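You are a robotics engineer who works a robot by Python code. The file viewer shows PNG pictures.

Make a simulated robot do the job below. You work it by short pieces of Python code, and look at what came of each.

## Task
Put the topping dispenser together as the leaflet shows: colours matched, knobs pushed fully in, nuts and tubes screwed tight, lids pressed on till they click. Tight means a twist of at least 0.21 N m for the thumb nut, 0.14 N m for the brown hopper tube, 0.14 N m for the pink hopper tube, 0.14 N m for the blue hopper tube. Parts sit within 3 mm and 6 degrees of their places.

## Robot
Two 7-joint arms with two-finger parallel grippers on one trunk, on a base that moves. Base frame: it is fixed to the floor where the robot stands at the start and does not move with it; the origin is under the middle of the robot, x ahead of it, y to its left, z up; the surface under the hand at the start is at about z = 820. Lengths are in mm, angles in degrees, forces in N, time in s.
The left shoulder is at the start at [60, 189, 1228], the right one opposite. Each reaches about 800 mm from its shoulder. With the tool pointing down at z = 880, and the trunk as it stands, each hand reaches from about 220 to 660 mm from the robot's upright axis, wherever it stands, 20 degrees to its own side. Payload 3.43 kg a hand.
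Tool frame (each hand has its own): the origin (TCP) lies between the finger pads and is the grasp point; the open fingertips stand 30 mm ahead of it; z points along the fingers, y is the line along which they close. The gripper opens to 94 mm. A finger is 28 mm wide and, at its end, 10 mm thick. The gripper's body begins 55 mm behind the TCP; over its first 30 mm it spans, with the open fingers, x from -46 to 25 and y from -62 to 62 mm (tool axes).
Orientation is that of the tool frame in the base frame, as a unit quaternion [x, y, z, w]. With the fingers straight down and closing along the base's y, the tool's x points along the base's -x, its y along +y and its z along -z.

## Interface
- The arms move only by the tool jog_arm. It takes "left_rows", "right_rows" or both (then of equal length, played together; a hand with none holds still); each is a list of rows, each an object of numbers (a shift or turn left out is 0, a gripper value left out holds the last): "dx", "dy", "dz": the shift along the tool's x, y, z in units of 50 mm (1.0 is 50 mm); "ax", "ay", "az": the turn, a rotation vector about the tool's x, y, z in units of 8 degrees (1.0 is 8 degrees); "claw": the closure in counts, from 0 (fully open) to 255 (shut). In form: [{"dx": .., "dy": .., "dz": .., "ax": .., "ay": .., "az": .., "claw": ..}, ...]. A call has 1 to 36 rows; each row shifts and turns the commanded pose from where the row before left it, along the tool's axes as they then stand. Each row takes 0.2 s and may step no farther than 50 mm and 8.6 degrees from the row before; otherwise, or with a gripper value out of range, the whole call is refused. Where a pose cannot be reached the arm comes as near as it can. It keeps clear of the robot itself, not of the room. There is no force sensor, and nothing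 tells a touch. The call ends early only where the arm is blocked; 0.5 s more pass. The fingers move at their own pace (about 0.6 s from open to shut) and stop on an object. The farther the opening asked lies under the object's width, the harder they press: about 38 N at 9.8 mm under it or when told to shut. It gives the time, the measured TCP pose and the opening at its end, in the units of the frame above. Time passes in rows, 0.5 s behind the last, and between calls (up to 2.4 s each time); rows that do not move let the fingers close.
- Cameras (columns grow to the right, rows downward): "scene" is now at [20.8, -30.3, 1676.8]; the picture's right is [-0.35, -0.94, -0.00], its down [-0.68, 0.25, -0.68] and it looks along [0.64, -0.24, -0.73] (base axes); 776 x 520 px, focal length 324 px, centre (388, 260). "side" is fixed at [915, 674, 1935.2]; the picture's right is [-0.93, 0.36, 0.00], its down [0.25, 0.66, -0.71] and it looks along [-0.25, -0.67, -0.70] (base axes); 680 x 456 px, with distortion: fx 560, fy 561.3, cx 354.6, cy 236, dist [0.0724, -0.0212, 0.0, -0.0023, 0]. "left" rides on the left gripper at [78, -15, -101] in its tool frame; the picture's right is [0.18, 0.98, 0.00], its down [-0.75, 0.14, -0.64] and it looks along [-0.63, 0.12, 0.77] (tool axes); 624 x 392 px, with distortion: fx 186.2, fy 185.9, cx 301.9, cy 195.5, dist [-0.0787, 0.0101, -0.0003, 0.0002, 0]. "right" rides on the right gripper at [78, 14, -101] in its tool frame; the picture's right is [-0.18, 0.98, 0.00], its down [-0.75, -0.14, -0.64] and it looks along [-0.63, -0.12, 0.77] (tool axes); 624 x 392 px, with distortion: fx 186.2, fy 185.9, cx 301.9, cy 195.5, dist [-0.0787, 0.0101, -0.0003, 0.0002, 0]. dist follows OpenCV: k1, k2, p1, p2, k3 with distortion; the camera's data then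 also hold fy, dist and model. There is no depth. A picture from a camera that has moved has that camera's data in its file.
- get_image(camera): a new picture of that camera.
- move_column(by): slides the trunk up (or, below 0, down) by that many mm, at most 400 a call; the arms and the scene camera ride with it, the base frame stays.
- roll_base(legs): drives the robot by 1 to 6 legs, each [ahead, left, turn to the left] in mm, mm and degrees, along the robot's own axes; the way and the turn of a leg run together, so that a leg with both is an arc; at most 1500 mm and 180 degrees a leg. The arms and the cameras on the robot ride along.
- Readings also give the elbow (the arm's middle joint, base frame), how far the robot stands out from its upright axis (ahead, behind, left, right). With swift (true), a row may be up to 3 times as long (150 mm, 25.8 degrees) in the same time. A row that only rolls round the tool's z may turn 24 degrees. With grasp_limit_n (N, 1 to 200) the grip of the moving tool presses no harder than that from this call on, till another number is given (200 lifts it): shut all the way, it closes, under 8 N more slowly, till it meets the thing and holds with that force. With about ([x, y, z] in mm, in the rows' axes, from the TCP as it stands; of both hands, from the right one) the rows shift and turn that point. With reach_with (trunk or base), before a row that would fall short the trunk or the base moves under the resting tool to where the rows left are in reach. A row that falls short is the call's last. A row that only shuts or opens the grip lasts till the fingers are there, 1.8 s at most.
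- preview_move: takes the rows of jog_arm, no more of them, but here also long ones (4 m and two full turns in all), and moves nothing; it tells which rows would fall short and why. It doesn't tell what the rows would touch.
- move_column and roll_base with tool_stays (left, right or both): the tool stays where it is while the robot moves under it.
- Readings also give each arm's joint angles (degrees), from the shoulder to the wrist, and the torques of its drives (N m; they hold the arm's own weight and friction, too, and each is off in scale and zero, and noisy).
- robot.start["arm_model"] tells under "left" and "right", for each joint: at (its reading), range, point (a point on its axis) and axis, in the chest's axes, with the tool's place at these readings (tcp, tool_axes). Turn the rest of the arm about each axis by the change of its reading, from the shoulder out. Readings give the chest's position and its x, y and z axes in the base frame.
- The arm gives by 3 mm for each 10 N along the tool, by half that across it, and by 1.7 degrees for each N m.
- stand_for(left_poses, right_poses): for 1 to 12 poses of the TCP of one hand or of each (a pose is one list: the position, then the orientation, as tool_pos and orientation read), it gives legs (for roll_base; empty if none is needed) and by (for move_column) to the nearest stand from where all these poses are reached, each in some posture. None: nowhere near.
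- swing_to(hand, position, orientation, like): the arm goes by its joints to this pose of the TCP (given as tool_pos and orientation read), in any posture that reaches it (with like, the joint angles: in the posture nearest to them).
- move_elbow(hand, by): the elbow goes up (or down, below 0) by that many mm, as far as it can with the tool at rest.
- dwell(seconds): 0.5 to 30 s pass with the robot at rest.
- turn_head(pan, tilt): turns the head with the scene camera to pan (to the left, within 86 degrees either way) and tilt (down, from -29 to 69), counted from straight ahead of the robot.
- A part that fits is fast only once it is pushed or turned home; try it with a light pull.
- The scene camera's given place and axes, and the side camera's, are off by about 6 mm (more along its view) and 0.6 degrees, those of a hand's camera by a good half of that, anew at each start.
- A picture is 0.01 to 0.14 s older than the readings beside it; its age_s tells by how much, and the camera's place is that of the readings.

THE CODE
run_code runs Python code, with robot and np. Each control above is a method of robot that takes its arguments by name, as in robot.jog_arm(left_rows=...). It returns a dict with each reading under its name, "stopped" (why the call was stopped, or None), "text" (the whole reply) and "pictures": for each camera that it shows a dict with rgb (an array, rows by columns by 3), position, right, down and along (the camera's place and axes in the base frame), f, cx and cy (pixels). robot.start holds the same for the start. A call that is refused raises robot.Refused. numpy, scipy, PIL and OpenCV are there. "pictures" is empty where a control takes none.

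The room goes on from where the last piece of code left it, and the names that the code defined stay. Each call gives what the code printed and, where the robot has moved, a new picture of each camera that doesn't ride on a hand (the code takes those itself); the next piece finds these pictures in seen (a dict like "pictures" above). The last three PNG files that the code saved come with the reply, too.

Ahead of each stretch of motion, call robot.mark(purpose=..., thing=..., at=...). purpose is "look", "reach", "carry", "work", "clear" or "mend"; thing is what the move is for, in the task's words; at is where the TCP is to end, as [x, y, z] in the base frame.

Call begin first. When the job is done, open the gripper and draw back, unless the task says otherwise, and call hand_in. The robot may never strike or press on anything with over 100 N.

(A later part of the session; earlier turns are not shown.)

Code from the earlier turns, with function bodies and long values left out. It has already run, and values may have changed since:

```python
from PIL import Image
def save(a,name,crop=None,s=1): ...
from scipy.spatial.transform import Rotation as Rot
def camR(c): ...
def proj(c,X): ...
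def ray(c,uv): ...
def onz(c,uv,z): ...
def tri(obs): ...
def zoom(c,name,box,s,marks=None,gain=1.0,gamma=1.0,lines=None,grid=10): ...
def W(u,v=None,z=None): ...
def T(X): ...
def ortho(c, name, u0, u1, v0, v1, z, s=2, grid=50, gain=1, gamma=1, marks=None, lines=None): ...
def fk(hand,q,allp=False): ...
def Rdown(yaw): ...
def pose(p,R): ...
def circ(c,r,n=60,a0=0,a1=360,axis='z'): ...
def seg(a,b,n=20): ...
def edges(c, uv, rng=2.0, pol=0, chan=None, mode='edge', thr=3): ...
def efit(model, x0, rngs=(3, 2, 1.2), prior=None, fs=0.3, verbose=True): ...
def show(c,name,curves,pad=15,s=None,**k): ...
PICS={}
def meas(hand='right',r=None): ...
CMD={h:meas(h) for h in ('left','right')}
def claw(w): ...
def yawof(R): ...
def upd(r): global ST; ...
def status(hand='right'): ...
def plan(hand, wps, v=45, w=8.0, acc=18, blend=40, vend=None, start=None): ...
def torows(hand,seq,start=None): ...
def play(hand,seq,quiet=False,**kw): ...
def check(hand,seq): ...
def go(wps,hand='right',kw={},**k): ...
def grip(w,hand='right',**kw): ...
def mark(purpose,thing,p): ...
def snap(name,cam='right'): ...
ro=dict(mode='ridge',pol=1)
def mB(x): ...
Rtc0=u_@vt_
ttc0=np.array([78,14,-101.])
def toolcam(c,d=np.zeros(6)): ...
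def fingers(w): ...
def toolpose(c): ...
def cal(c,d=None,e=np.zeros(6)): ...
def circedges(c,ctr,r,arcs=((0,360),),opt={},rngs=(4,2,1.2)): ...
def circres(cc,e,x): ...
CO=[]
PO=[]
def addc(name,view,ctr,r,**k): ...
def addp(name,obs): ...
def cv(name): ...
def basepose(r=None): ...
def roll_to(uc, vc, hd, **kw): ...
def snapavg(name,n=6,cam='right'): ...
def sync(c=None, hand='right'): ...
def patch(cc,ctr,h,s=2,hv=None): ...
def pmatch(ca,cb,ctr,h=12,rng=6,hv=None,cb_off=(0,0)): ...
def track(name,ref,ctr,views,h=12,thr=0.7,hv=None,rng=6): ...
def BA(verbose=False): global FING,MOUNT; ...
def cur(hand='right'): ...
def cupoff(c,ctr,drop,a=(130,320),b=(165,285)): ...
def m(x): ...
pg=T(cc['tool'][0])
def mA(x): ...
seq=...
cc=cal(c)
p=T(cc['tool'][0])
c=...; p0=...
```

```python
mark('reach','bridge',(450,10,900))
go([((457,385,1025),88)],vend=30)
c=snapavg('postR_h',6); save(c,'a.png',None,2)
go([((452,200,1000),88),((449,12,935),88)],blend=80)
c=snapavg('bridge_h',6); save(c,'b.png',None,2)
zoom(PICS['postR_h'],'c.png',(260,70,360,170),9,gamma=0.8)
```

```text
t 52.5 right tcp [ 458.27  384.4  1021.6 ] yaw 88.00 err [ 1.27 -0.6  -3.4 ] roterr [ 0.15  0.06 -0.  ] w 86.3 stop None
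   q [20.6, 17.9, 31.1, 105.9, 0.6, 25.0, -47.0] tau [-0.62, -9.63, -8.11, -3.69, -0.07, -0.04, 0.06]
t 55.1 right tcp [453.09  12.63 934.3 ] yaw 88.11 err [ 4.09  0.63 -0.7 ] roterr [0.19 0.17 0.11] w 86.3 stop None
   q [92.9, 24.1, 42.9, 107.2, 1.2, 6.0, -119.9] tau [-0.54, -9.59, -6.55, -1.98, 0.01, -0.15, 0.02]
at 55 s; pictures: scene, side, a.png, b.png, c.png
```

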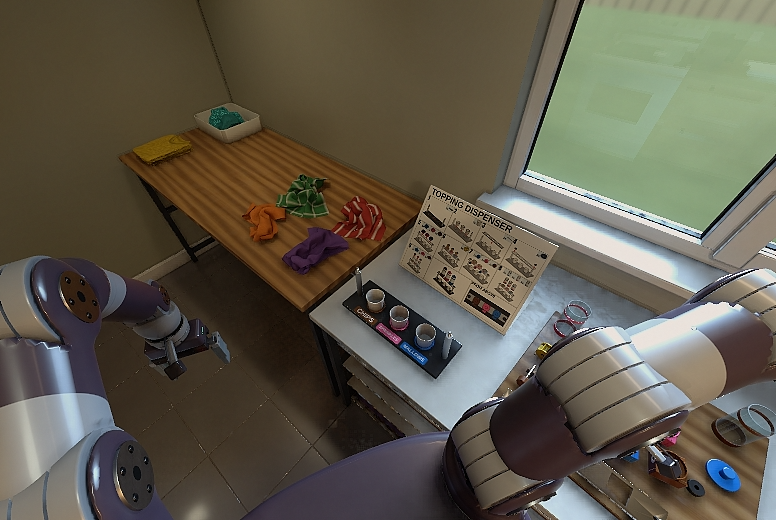

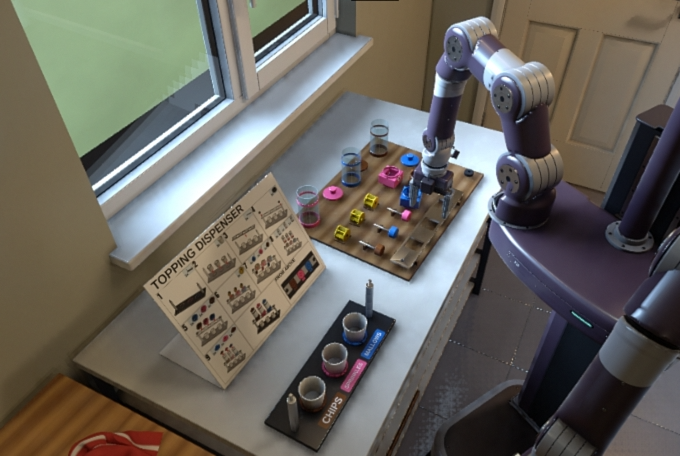

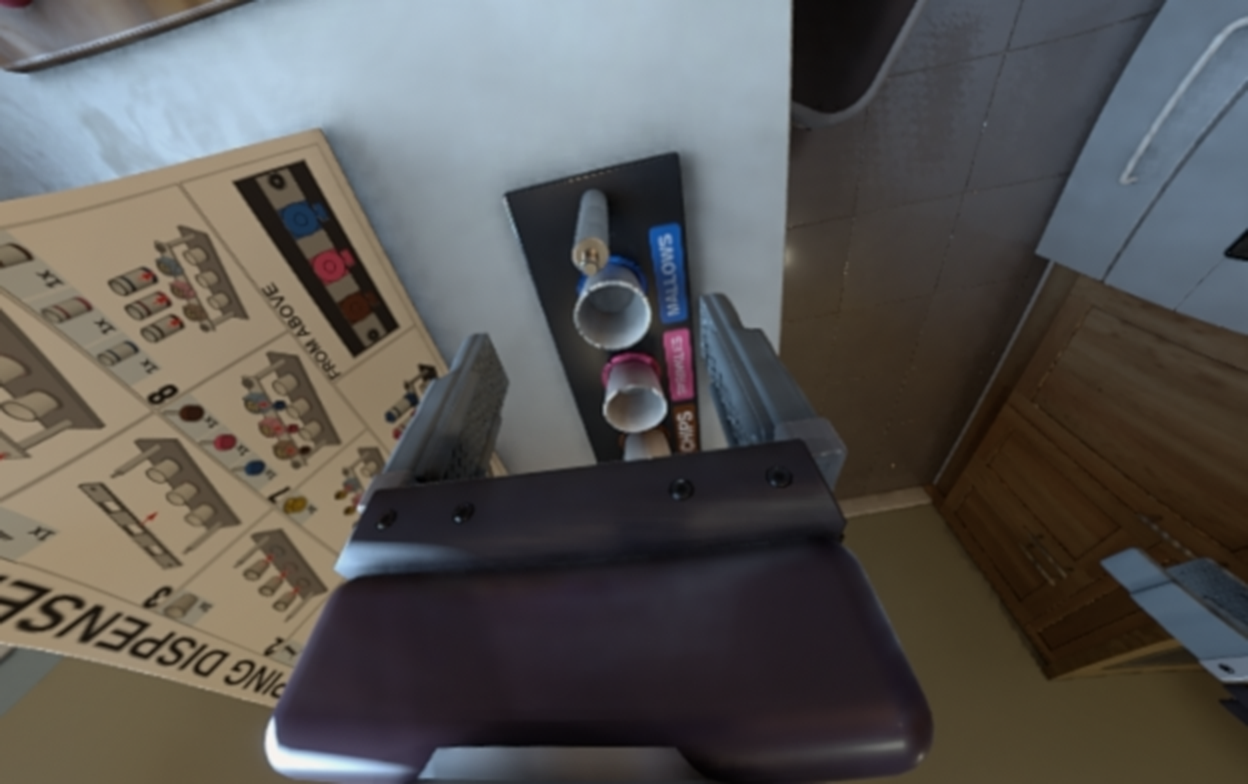

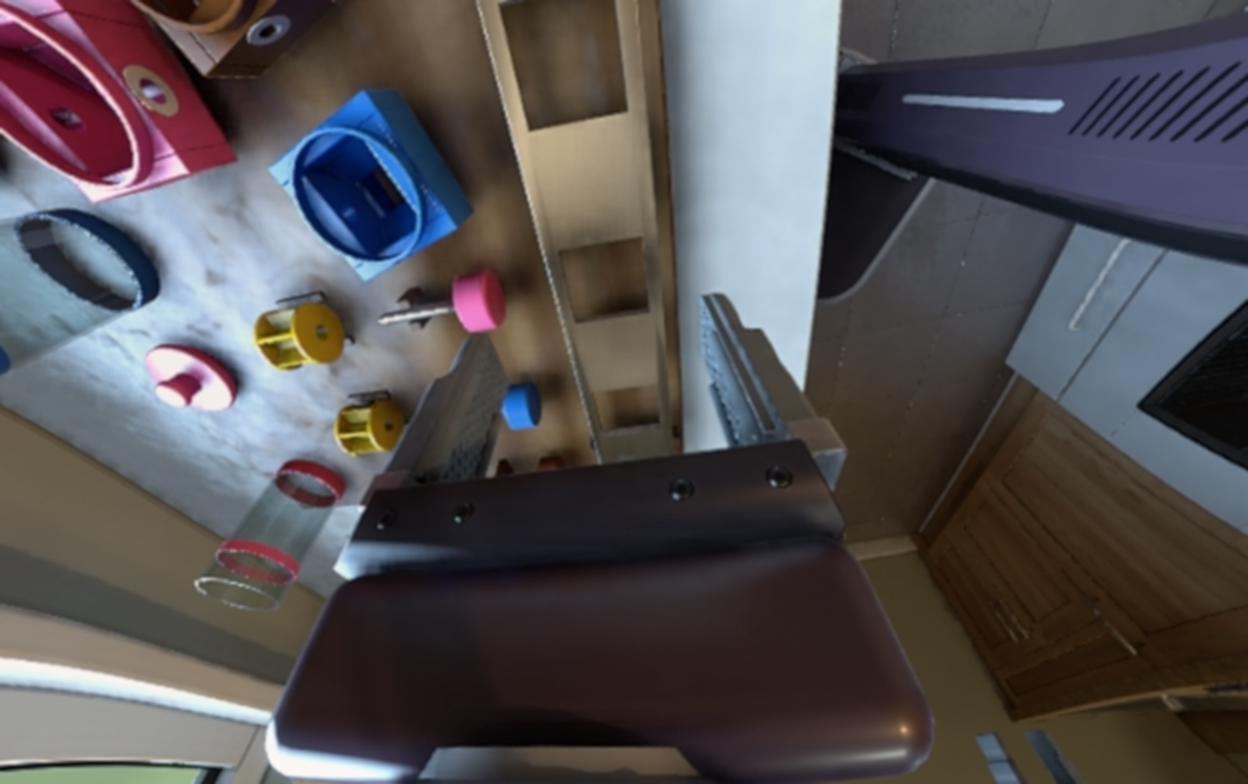

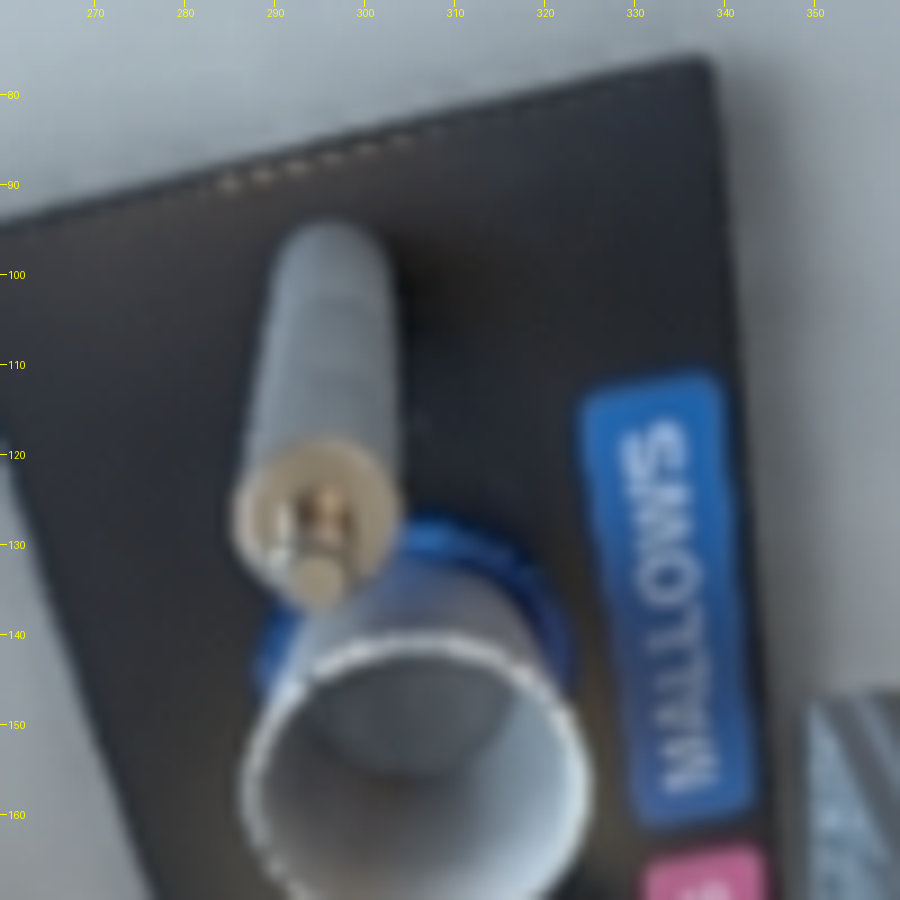

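```python
r=robot.get_image(camera='right'); print(r.keys()); print(r['text'])
for k,c in PICS.items():
    pc,Rc=c['cmd']; pm,Rm=c['tcp']; R=(Rtc0.T@camR(c)).T; p2=c['position']-R@ttc0
    print('%-10s'%k,'tcp-cmd',T(pm-pc),'cam-cmd',T(p2-pc),'rot',T(np.degrees(Rot.from_matrix(R@Rc.T).as_rotvec())))
labs=['labM1','labM2','labS1','labS2','labC1','labC2']
vis={'cupA_set':['labM1','labM2','labS1'],'cupA_done':labs,'ringPk_l':['labM2','labS1','labS2','labC1','labC2'],'cupB_set':['labM2','labS1','labS2','labC1','labC2'],'cupB_done':labs,
 'ringBr_l':['labS2','labC1'],'cupC_set':['labS2','labC1'],'cupC_done':['labS2','labC1','labC2'],'postR_h':['labM1','labM2','labS1','labS2']}
for v,ls in vis.items():
    for n in ls: track(n,'ringBl_l',None,[v],thr=0.65)
```

```text
dict_keys(['stopped', 'text', 'taken', 'pictures'])
taken
r0         tcp-cmd [0. 0. 0.] cam-cmd [ 0.95 -0.95  0.94] rot [0.01 0.01 0.02]
cupA_h     tcp-cmd [-1.34  0.24  1.1 ] cam-cmd [-1.13  0.3   1.3 ] rot [-0.05 -0.04 -0.01]
cupA_h2    tcp-cmd [-0.95 -0.1  -0.8 ] cam-cmd [-1.26 -0.08  1.07] rot [ 0.28 -0.21  0.05]
cupA_g     tcp-cmd [-1.24 -0.65  0.8 ] cam-cmd [-0.51 -0.59  0.05] rot [-0.01  0.09 -0.04]
cupA_c1    tcp-cmd [0.19 1.73 0.6 ] cam-cmd [1.07 3.32 0.73] rot [ 0.01 -0.1   0.08]
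ringBl_h   tcp-cmd [-2.15  1.8   0.3 ] cam-cmd [-1.31  1.48  1.13] rot [0.05 0.09 0.16]
ringBl_l   tcp-cmd [ 1.67  0.18 -0.5 ] cam-cmd [1.19 1.45 0.57] rot [0.04 0.06 0.16]
cupA_set   tcp-cmd [2.77 0.77 2.1 ] cam-cmd [ 2.66 -0.27  2.5 ] rot [ 0.07 -0.04  0.01]
cupA_done  tcp-cmd [-0.34  0.54  0.1 ] cam-cmd [ 0.42 -0.28 -0.55] rot [-0.   -0.05  0.07]
cupB_h     tcp-cmd [ 1.28 -1.63 -1.1 ] cam-cmd [ 1.95 -1.1  -1.55] rot [ 0.14 -0.06  0.26]
cupB_g     tcp-cmd [ 2.46  0.27 -0.8 ] cam-cmd [ 2.51  2.19 -0.26] rot [ 0.14  0.02 -0.05]
ringPk_l   tcp-cmd [1.74 1.5  0.2 ] cam-cmd [ 1.55  2.35 -0.88] rot [ 0.07 -0.14  0.19]
cupB_set   tcp-cmd [1.18 0.85 0.8 ] cam-cmd [0.51 2.82 0.21] rot [ 0.2  -0.22  0.08]
cupB_done  tcp-cmd [ 0.03 -0.93  0.6 ] cam-cmd [-0.07 -1.33  0.43] rot [ 0.15 -0.19  0.04]
cupC_h     tcp-cmd [ 3.28  0.57 -1.1 ] cam-cmd [ 3.79 -0.16 -1.53] rot [-0.08  0.16 -0.17]
cupC_g     tcp-cmd [ 2.54 -0.16 -0.7 ] cam-cmd [ 2.44  0.89 -0.09] rot [ 0.01  0.28 -0.2 ]
ringBr_l   tcp-cmd [ 1.35 -1.51 -0.8 ] cam-cmd [ 2.02 -0.47 -0.38] rot [ 0.07 -0.05  0.06]
cupC_set   tcp-cmd [ 1.99  0.45 -0.5 ] cam-cmd [ 1.55 -0.43 -1.14] rot [ 0.12 -0.    0.02]
cupC_done  tcp-cmd [-0.62  1.26  0.6 ] cam-cmd [1.63 0.47 0.5 ] rot [ 0.14 -0.02  0.05]
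postR_h    tcp-cmd [ 1.27 -0.6  -3.4 ] cam-cmd [ 1.24 -0.64 -1.5 ] rot [0.24 0.09 0.09]
bridge_h   tcp-cmd [ 4.09  0.63 -0.7 ] cam-cmd [ 3.63 -0.76 -1.09] rot [0.11 0.15 0.03]
labM1 cupA_set [1.29 0.26 0.  ] 0.92
labM2 cupA_set [1.43 0.56 0.  ] 0.82
labS1 cupA_set [1.59 0.65 0.  ] 0.68
labM1 cupA_done [ 0.11 -0.2   0.  ] 0.90
labM2 cupA_done [ 0.16 -0.03  0.  ] 0.87
labS1 cupA_done [ 0.21 -0.39  0.  ] 0.69
labS2 cupA_done [0.14 0.16 0.  ] 0.76
labC1 cupA_done [0.42 0.08 0.  ] 0.96
labC2 cupA_done [ 0.49 -0.1   0.  ] 0.97
labM2 ringPk_l [1.01 0.22 0.  ] 0.78
labS1 ringPk_l [ 1.1  -0.04  0.  ] 0.73
labS2 ringPk_l [1.03 0.05 0.  ] 0.71
labC1 ringPk_l [ 0.98 -0.04  0.  ] 0.92
labC2 ringPk_l [ 0.93 -0.26  0.  ] 0.96
labM2 cupB_set [0.24 0.28 0.  ] 0.75
labS1 cupB_set [0.48 0.13 0.  ] 0.71
labS2 cupB_set [0.55 0.42 0.  ] 0.61
labC1 cupB_set [0.53 0.57 0.  ] 0.91
labC2 cupB_set [0.51 0.46 0.  ] 0.95
labM1 cupB_done [ 0.34 -0.79  0.  ] 0.81
labM2 cupB_done [ 0.27 -0.74  0.  ] 0.67
labS1 cupB_done [ 0.48 -0.97  0.  ] 0.74
labS2 cupB_done [ 0.56 -0.81  0.  ] 0.88
labC1 cupB_done [ 0.65 -1.04  0.  ] 0.93
labC2 cupB_done [ 0.69 -1.28  0.  ] 0.92
labS2 ringBr_l [ 0.15 -0.62  0.  ] 0.86
labC1 ringBr_l [ 0.15 -1.06  0.  ] 0.94
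labS2 cupC_set [ 0.29 -0.54  0.  ] 0.85
labC1 cupC_set [ 0.31 -0.81  0.  ] 0.94
labS2 cupC_done [-0.62  0.79  0.  ] 0.87
labC1 cupC_done [-0.59  0.48  0.  ] 0.94
labC2 cupC_done [-0.52  0.35  0.  ] 0.94
labM1 postR_h [-0.93  0.06  0.  ] 0.84
labM2 postR_h [-0.88  0.03  0.  ] 0.82
labS1 postR_h [-0.69 -0.43  0.  ] 0.75
labS2 postR_h [-0.23  0.23  0.  ] 0.84
at 55 s; pictures: none, as the robot has not moved
```

```python
import io,contextlib
def quiet(f,*a,**k):
    with contextlib.redirect_stdout(io.StringIO()): return f(*a,**k)
for n,ctr,vs in (('cupBl',(458.3,435.5,882),['cupA_done','cupB_done','postR_h']),('cupPk',(458.5,530.5,882),['cupB_done','cupC_done','postR_h']),('cupBr',(458.7,625.5,882),['cupC_done'])):
    for v in vs: addc(n,v,ctr,26.95,opt=ro,rngs=(3,2,1.2))
addc('cupB','cupB_h',(518,-274,880),26.95,opt=ro)
addc('cupC','cupA_c1',(694.5,100.7,880),26.95,opt=ro); addc('cupC','cupC_h',(697.5,101,880),26.95,opt=ro)
CO=[o for o in CO if o[0]!='cupBr']
PO.append(('nut2','cupB_h',np.array((278.3,48.2)))); PO.append(('brBR','cupB_h',np.array((405.2,74.2))))
zoom(PICS['bridge_h'],'a.png',(230,0,350,235),5,gamma=0.8)
zoom(PICS['cupB_h'],'b.png',(250,0,450,100),6,gamma=0.8)
BA(True)
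```

```text
fit [459.47 434.56  26.88] n 60 rms 0.24 med 0.11
fit [459.62 434.3   27.  ] n 60 rms 0.22 med 0.11
fit [458.42 434.22  26.7 ] n 60 rms 0.12 med 0.10
fit [458.54 529.27  26.83] n 60 rms 0.15 med 0.10
fit [457.61 531.1   26.98] n 59 rms 0.28 med 0.19
fit [457.36 529.05  26.75] n 59 rms 0.15 med 0.09
fit [457.66 626.64  26.8 ] n 60 rms 0.15 med 0.10
fit [ 518.06 -274.37   26.9 ] n 60 rms 0.22 med 0.10
fit [694.41 100.62  26.9 ] n 60 rms 0.14 med 0.10
fit [697.51 101.1   26.94] n 60 rms 0.21 med 0.10
mount [ 5.92  4.94 -3.15 -0.15 -0.25 -0.09] sd [0.53 0.41 1.07 0.11 0.11 0.1 ] finger [13.51 30.08  0.96] cost 80.86404292324382 1093
{'base': 833.4, 'bridge0': 849.87}
cupA_c1 [ 0.24 -0.05  0.15  0.   -0.01  0.01]
cupA_done [-0.06  0.14 -0.16 -0.   -0.   -0.  ]
cupA_h [ 0.28  0.3  -0.27  0.01  0.01  0.02]
cupA_h2 [ 0.54 -0.22  0.24  0.   -0.   -0.03]
cupA_set [-0.73 -0.2  -0.3  -0.01  0.    0.01]
cupB_done [-0.11  0.49 -0.06  0.03  0.01  0.02]
cupB_h [-0.18 -0.09  0.02 -0.02 -0.    0.02]
cupB_set [ 0.43 -0.5  -0.17 -0.01 -0.01  0.02]
cupC_done [ 0.24 -0.98 -0.22 -0.02 -0.01  0.01]
cupC_h [-0.18  0.08 -0.19  0.    0.    0.  ]
cupC_set [-0.14  0.49  0.13  0.    0.   -0.01]
postR_h [ 0.17  0.05  0.44  0.   -0.    0.02]
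r0 [-1.21 -0.    0.03 -0.    0.03 -0.03]
ringBl_h [ 0.65  0.23 -0.16  0.   -0.02 -0.02]
ringBl_l [-0.08 -0.16  0.1   0.    0.   -0.02]
ringBr_l [-0.05  0.54  0.23  0.01  0.   -0.01]
ringPk_l [-0.29 -0.39  0.22 -0.    0.01 -0.03]
boardBR [ 785.35 -326.99  832.02]
brBR [ 466.62 -170.97  849.88]
brFL [425.72 193.73 849.86]
brFR [ 408.88 -168.71  849.86]
brW2BL [468.32  29.03 849.87]
brW2FL [426.52  30.94 849.87]
brW3BR [471.95  81.88 849.87]
brW3FR [429.06  84.05 849.88]
cupA [ 499.88 -212.38  881.19   27.05]
cupB [ 516.81 -274.32  881.73   26.96]
cupBl [458.93 434.04 883.17  26.97]
cupC [697.95 101.06 878.42  27.48]
cupPk [457.91 529.2  883.37  26.92]
labC1 [409.35 605.21 833.42]
labC2 [409.37 648.02 833.4 ]
labM1 [409.19 409.07 833.39]
labM2 [409.23 460.97 833.38]
labS1 [409.35 503.59 833.41]
labS2 [409.32 556.63 833.38]
lidBlueK [ 621.27 -250.16  861.4 ]
nut1 [ 553.84 -209.53  848.91]
nut2 [ 431.24 -274.65  845.26]
at 55 s; pictures: a.png, b.png
```

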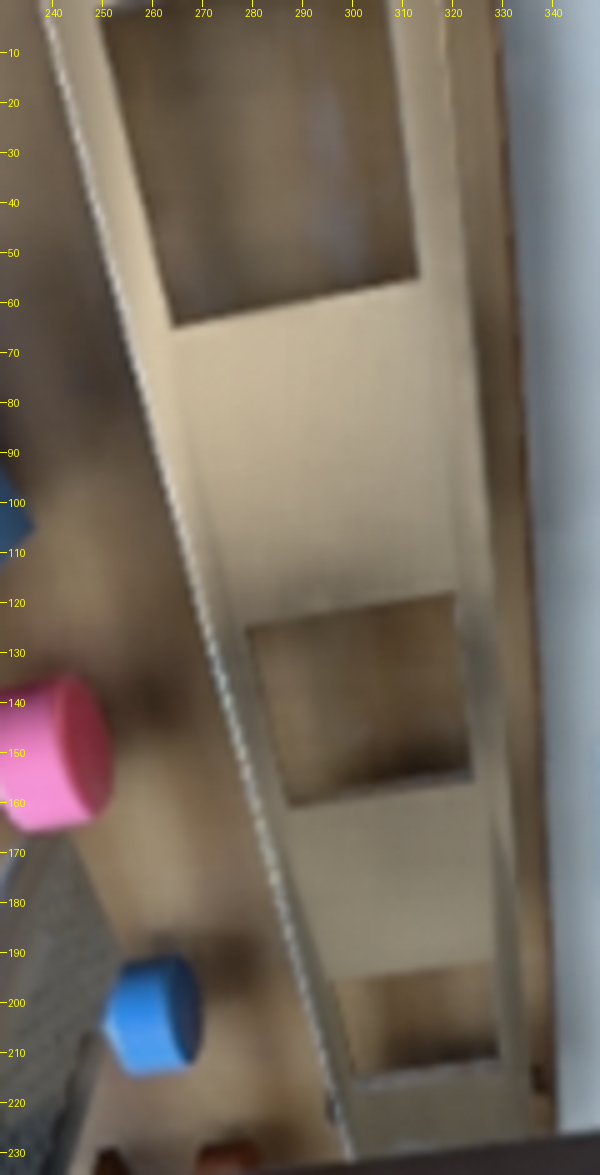

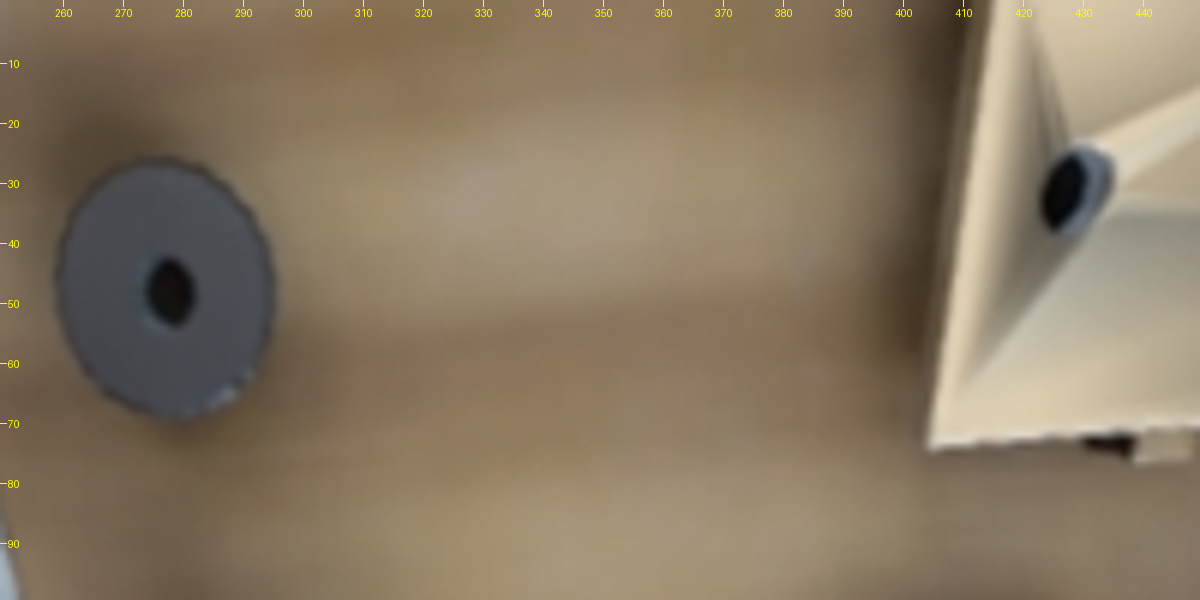

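```python
def xf(P3,u,v,z,yaw):
    a=np.radians(yaw); Rz=np.array([[np.cos(a),-np.sin(a),0],[np.sin(a),np.cos(a),0],[0,0,1]])
    return np.asarray(P3,float)@Rz.T+[u,v,z]
def brparts(hw=30,wu=21.5,wv=21.5,sp=95):
    o={}
    for i,k in enumerate((-1,0,1)):
        c_=k*sp
        o['w%dR'%i]=seg((-wu+3,c_-wv,0),(wu-3,c_-wv,0),12); o['w%dL'%i]=seg((-wu+3,c_+wv,0),(wu-3,c_+wv,0),12)
        o['w%dF'%i]=seg((-wu,c_-wv+3,0),(-wu,c_+wv-3,0),12); o['w%dB'%i]=seg((wu,c_-wv+3,0),(wu,c_+wv-3,0),12)
    return o
cb=cv('bridge_h'); c1_=cv('cupA_c1'); cB=cv('cupB_h'); cr0=cv('r0')
def m(x):
    o=brparts(30,x[4],x[5],x[6]); L_=[]
    for cc,ks in ((cb,['w0L','w0F','w0B','w1R','w1B','w1F','w2R']),(c1_,['w1L','w1B','w2R','w2B']),(cr0,['w0R','w0B','w1R','w1B','w2R'])):
        L_+=[(cc,xf(o[k],*x[:4]),{}) for k in ks]
    return L_
xb,E=efit(m,[446.5,10,850,-2.1,21.5,21.5,95],rngs=(3,2,1.2))
def broutline(x,hw=30,hl=182,hr=5):
    o=list(brparts(30,x[4],x[5],x[6]).values())+[np.concatenate([seg((-hw,-hl,0),(hw,-hl,0)),seg((hw,-hl,0),(hw,hl,0),60),seg((hw,hl,0),(-hw,hl,0)),seg((-hw,hl,0),(-hw,-hl,0),60)]),circ((0,165,0),hr),circ((0,-165,0),hr)]
    return [xf(p,*x[:4]) for p in o]
Ls=broutline(xb)
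zoom(cb,'a.png',(230,0,350,235),5,gamma=0.8,lines=[proj(cb,W(p)) for p in Ls[:12]]+[proj(cb,W(xf(seg((s*30,-100,0),(s*30,150,0),50),*xb[:4]))) for s in (1,-1)])
ortho(cB,'b.png',400,490,-190,-50,xb[2],8,grid=10,lines=Ls)
ortho(c1_,'c.png',400,500,0,210,xb[2],6,grid=10,lines=Ls)
```

```text
fit [447.03   9.25 851.87  -3.04  21.11  21.21  94.55] n 190 rms 0.32 med 0.11
at 55 s; pictures: a.png, b.png, c.png
```

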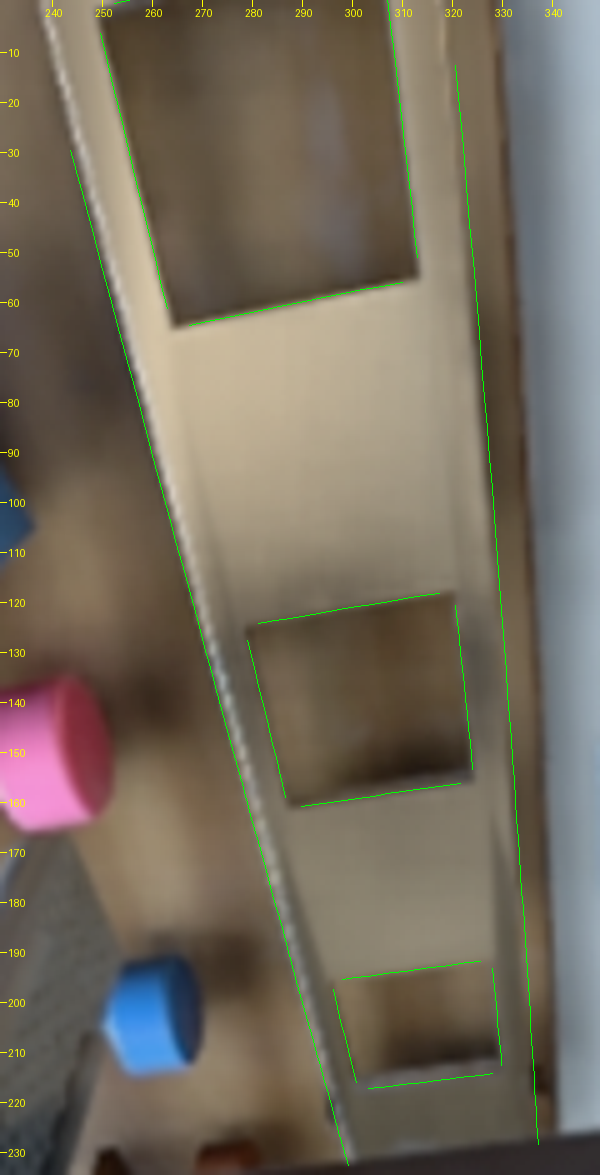

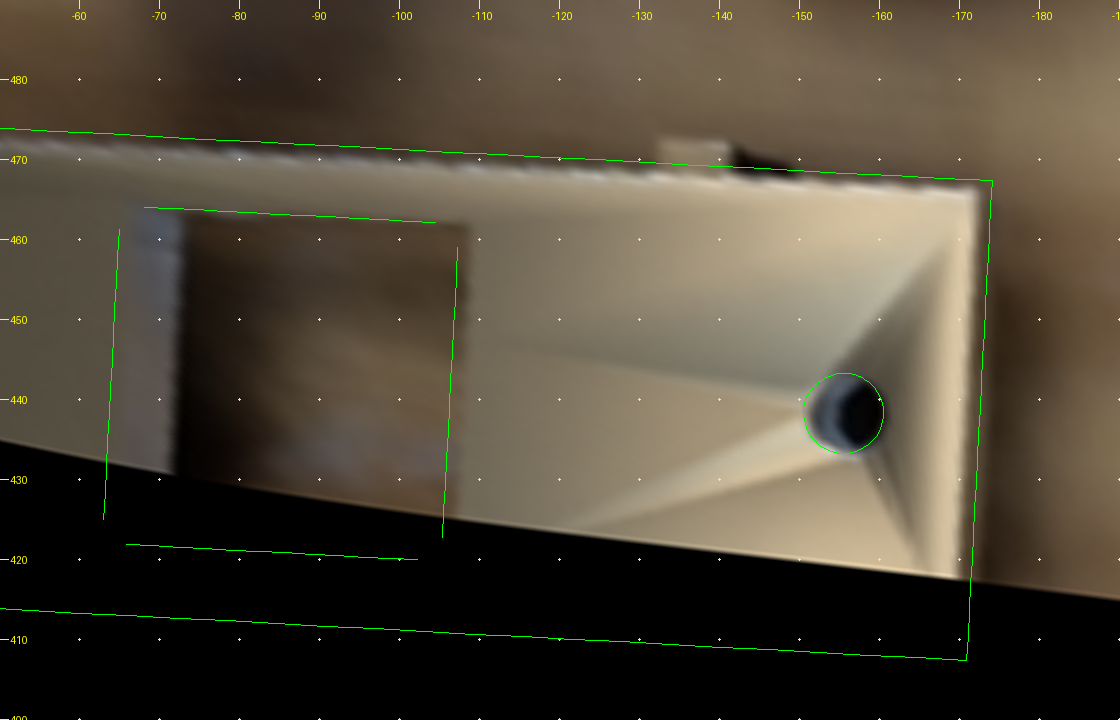

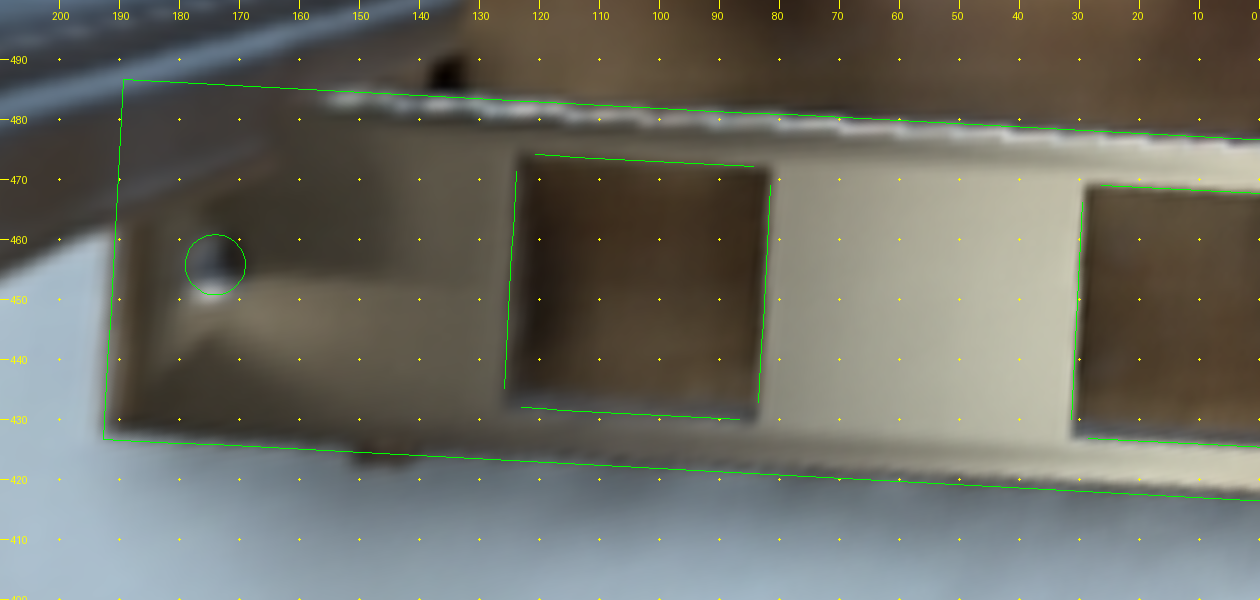

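```python
def sil(cc,ctr,r,z0,z1,n=20):
    d=np.asarray(ctr[:2],float)-T(cc['position'])[:2]; L_=np.linalg.norm(d); d=d/L_; nn=np.array([-d[1],d[0]])
    out=[]
    for s in (1,-1):
        q=np.asarray(ctr[:2],float)+r*(s*nn*np.sqrt(max(0,1-(r/L_)**2))-d*r/L_)
        out.append(seg((q[0],q[1],z0),(q[0],q[1],z1),n))
    return out
def toward(cc,ctr):
    d=T(cc['position'])[:2]-np.asarray(ctr[:2],float); return np.degrees(np.arctan2(d[1],d[0]))
vsR=['ringBl_h','cupA_done','cupB_done','postR_h']
def m(x):
    L_=[]
    for v in vsR:
        cc=cv(v); a=toward(cc,x)
        L_.append((cc,circ(x[:3],x[3],30,a-125,a+125),{}))
        L_+=[(cc,s,{}) for s in sil(cc,x,x[3],870,935,10)]
    return L_
xpR,E=efit(m,[457.5,364.5,943,9],rngs=(3,2,1.2))
vsL=['ringBl_h','cupA_done','cupC_done']
def m(x):
    L_=[]
    for v in vsL:
        cc=cv(v); a=toward(cc,x)
        if v=='cupC_done': L_.append((cc,circ((x[0],x[1],xpR[2]),xpR[3],20,a-110,a+110),{}))
        L_+=[(cc,s,{}) for s in sil(cc,x,xpR[3],870,938,14)]
    return L_
xpL,E=efit(m,[458.5,694.5],rngs=(3,2,1.2))
print(np.linalg.norm(xpL-xpR[:2]),np.degrees(np.arctan2(xpL[0]-xpR[0],xpL[1]-xpR[1])))
def postcurves(cc,x,zs): return [circ((x[0],x[1],zs),xpR[3]),circ((x[0],x[1],zs+18),2.5),circ((x[0],x[1],zs),3.5)]
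def sheet(ims,name,cols=3):
    w=max(i.width for i in ims); h=max(i.height for i in ims); rows=(len(ims)+cols-1)//cols
    im=Image.new('RGB',(w*min(cols,len(ims)),h*rows))
    for k,i in enumerate(ims): im.paste(i,(w*(k%cols),h*(k//cols)))
    im.save(name)
sheet([show(cv(v),None,postcurves(cv(v),xpR,xpR[2]),pad=8,s=8,grid=0) for v in vsR],'a.png',2)
sheet([show(cv(v),None,postcurves(cv(v),xpL,xpR[2]),pad=8,s=12,grid=0) for v in vsL],'b.png',3)
zoom(PICS['cupB_done'],'c.png',(80,20,140,65),16)
```

```text
fit [457.14 364.56 943.83   8.99] n 188 rms 0.39 med 0.26
fit [458.65 694.1 ] n 103 rms 0.43 med 0.32
329.53420046354705 0.2629502040424298
at 55 s; pictures: a.png, b.png, c.png
```

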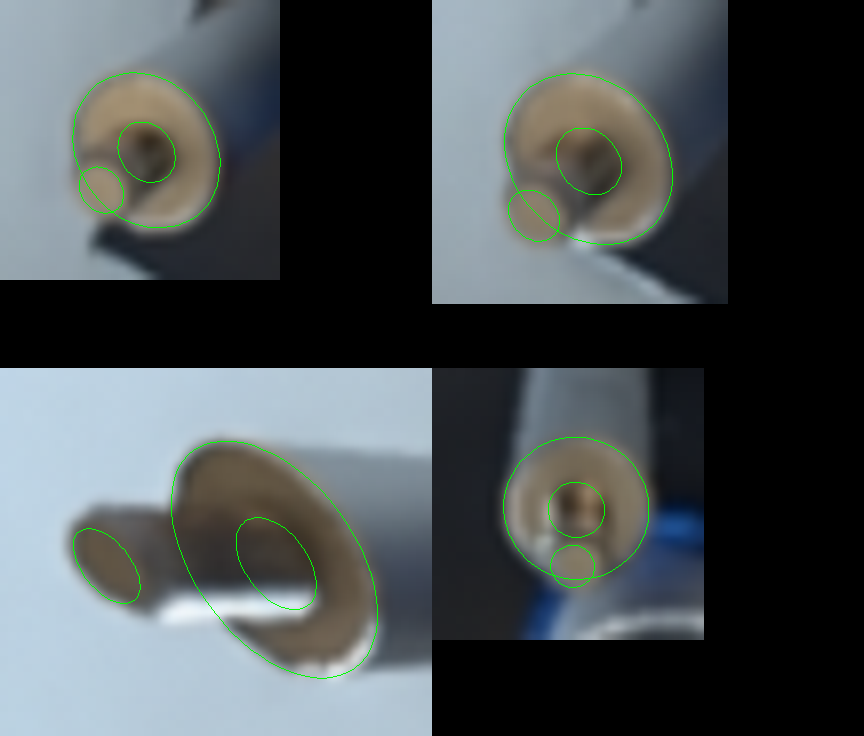

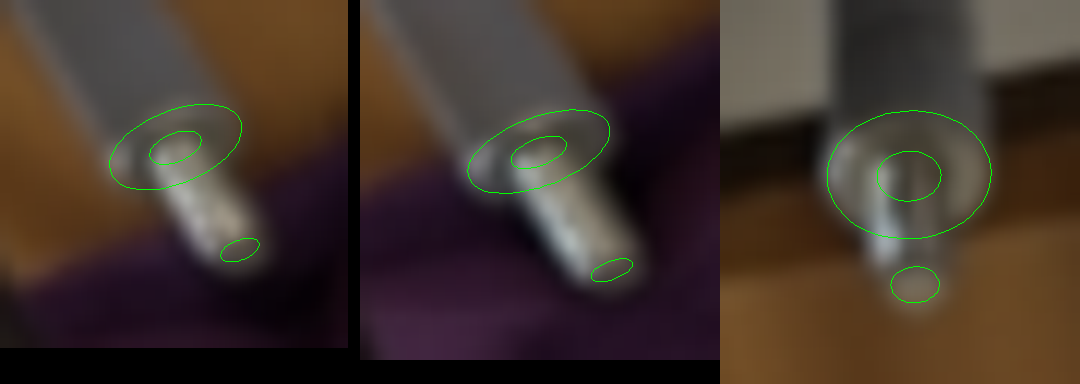

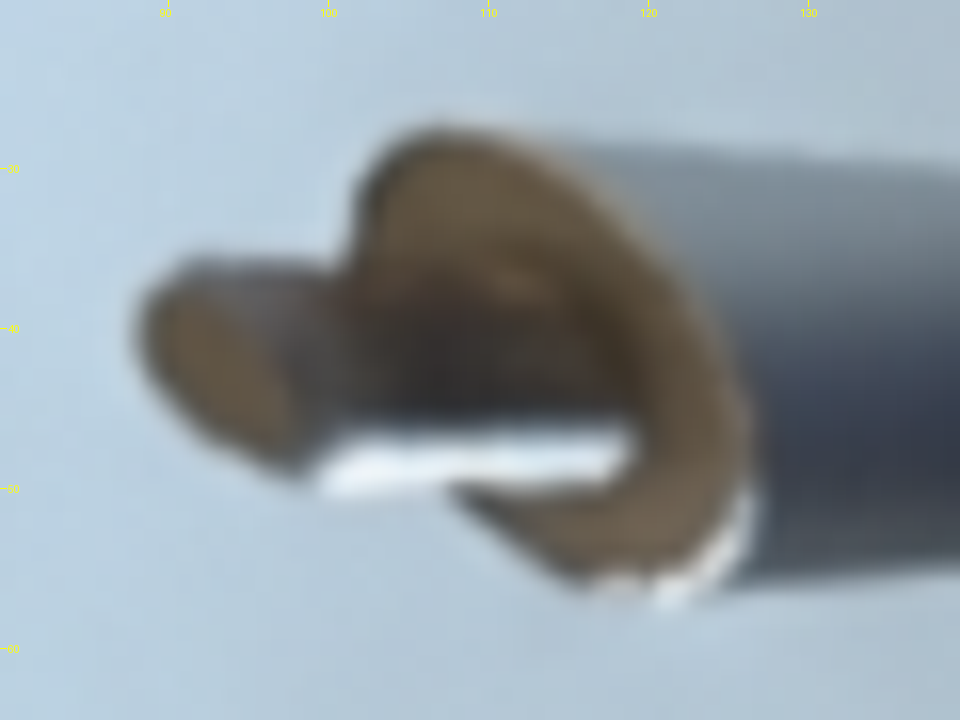

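```python
BRP=brparts(30,21.15,21.15,95)
def fitbridge(cc,x0,ks,freez=False,rngs=(3,2,1.2)):
    def m(x):
        xx=x if freez else (x[0],x[1],x0[2],x[2])
        return [(cc,xf(BRP[k],*xx),{}) for k in ks]
    x,E=efit(m,x0 if freez else [x0[0],x0[1],x0[3]],rngs=rngs)
    return x if freez else np.array([x[0],x[1],x0[2],x[2]])
x=fitbridge(cb,xb[:4],['w0L','w0F','w0B','w1R','w1B','w1F','w2R'],True)
p,R=cb['tool']; p=T(p); print(p,yawof(R),cur())
d=x[:3]-p; 
tgt=cur()+[d[0],d[1],866.5-p[2]]; yw=yawof(CMD['right'][1])+(90+x[3]-yawof(R))
print(tgt,yw)
mark('reach','bridge',tgt)
go([(tgt+[0,0,30],yw,74),(tgt,yw,74)],blend=15,vend=8)
c=snapavg('bridge_pre',4); cc=cal(c)
x2=fitbridge(cc,x,['w0L','w1R','w1B','w1F','w2R'],False)
print(T(cc['tool'][0]),yawof(cc['tool'][1]))
zoom(c,'a.png',(200,0,400,240),4.5,gamma=0.8,lines=[proj(cc,W(xf(P3,*x2))) for P3 in BRP.values()])
```

```text
fit [447.1    9.84 850.64  -3.05] n 81 rms 0.43 med 0.19
[452.84  11.96 934.12] 88.04977629819447 [449.  12. 935.]
[443.27   9.88 867.38] 86.9010480899798
t 56.5 right tcp [446.25   9.16 865.1 ] yaw 87.02 err [ 2.98 -0.72 -2.28] roterr [0.17 0.42 0.12] w 74.5 stop None
   q [93.9, 32.7, 52.2, 94.9, -0.9, 0.4, -118.0] tau [-0.8, -10.02, -6.35, -1.52, -0.12, -0.09, 0.1]
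fit [446.35   9.3   -2.93] n 43 rms 0.34 med 0.20
[445.57   9.22 865.97] 87.12048665663634
at 56 s; pictures: scene, side, a.png
```

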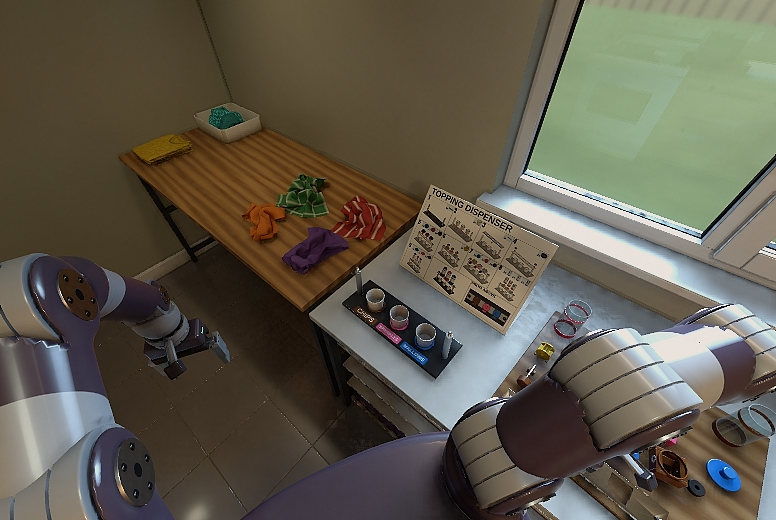

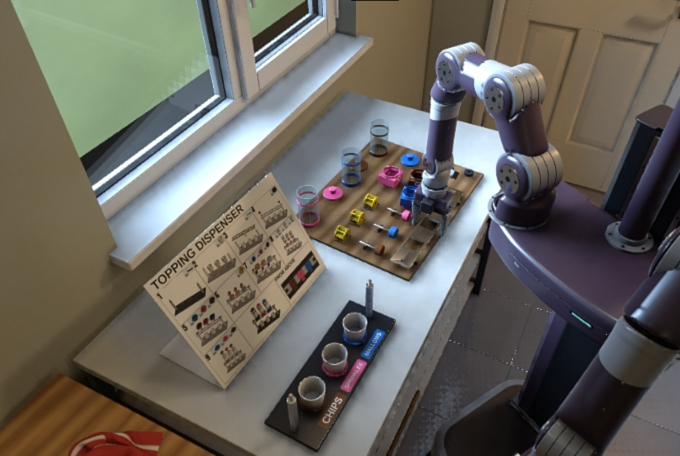

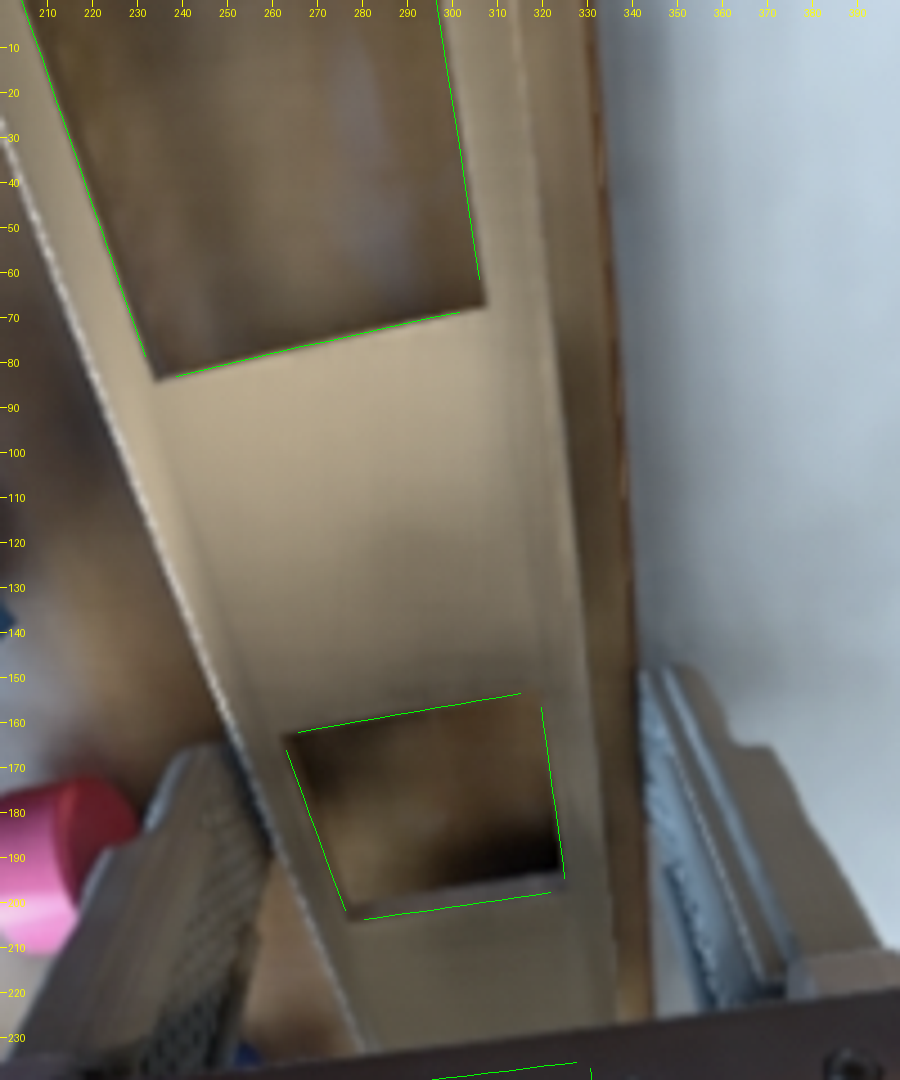

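```python
p0=cur()
play('right',[(W(p0+[0.7,0,0]),CMD['right'][1],255)],grasp_limit_n=35)
c=snapavg('bridge_g',4); cc=cal(c)
x2=fitbridge(cc,x,['w0L','w0B','w0F','w1R','w1B','w1F'],True)
print(T(cc['tool'][0]),yawof(cc['tool'][1]))
mark('carry','bridge',(457.9,529.4,965))
p0=cur()
seq=plan('right',[(p0+[0,0,145],),((456,300,1012),89.7),((456.5,529.4,1005),89.7)],blend=[50,40],v=40,acc=12)
print(len(seq),check('right',seq))
play('right',seq)
c=snapavg('bridge_c',6); save(c,'a.png',None,2)
```

```text
t 58.0 right tcp [446.75   9.13 864.9 ] yaw 87.02 err [ 2.78 -0.76 -2.48] roterr [0.17 0.42 0.12] w 57.7 stop None
   q [93.8, 34.5, 49.4, 96.8, 0.0, -0.4, -118.7] tau [-0.18, -10.46, -6.71, -0.74, -0.18, 0.09, 0.13]
fit [445.98   9.53 850.25  -3.24] n 63 rms 0.28 med 0.21
[446.56   9.32 864.88] 87.01214776481501
20 every row is in reach
t 62.8 right tcp [ 458.42  529.67 1005.2 ] yaw 89.85 err [1.92 0.27 0.2 ] roterr [ 0.07 -0.15  0.15] w 57.7 stop None
   q [6.3, 34.4, 29.3, 76.4, 0.1, 39.7, -34.1] tau [-0.3, -14.14, -10.39, -5.06, -0.07, -0.06, 0.07]
at 63 s; pictures: scene, side, a.png
```

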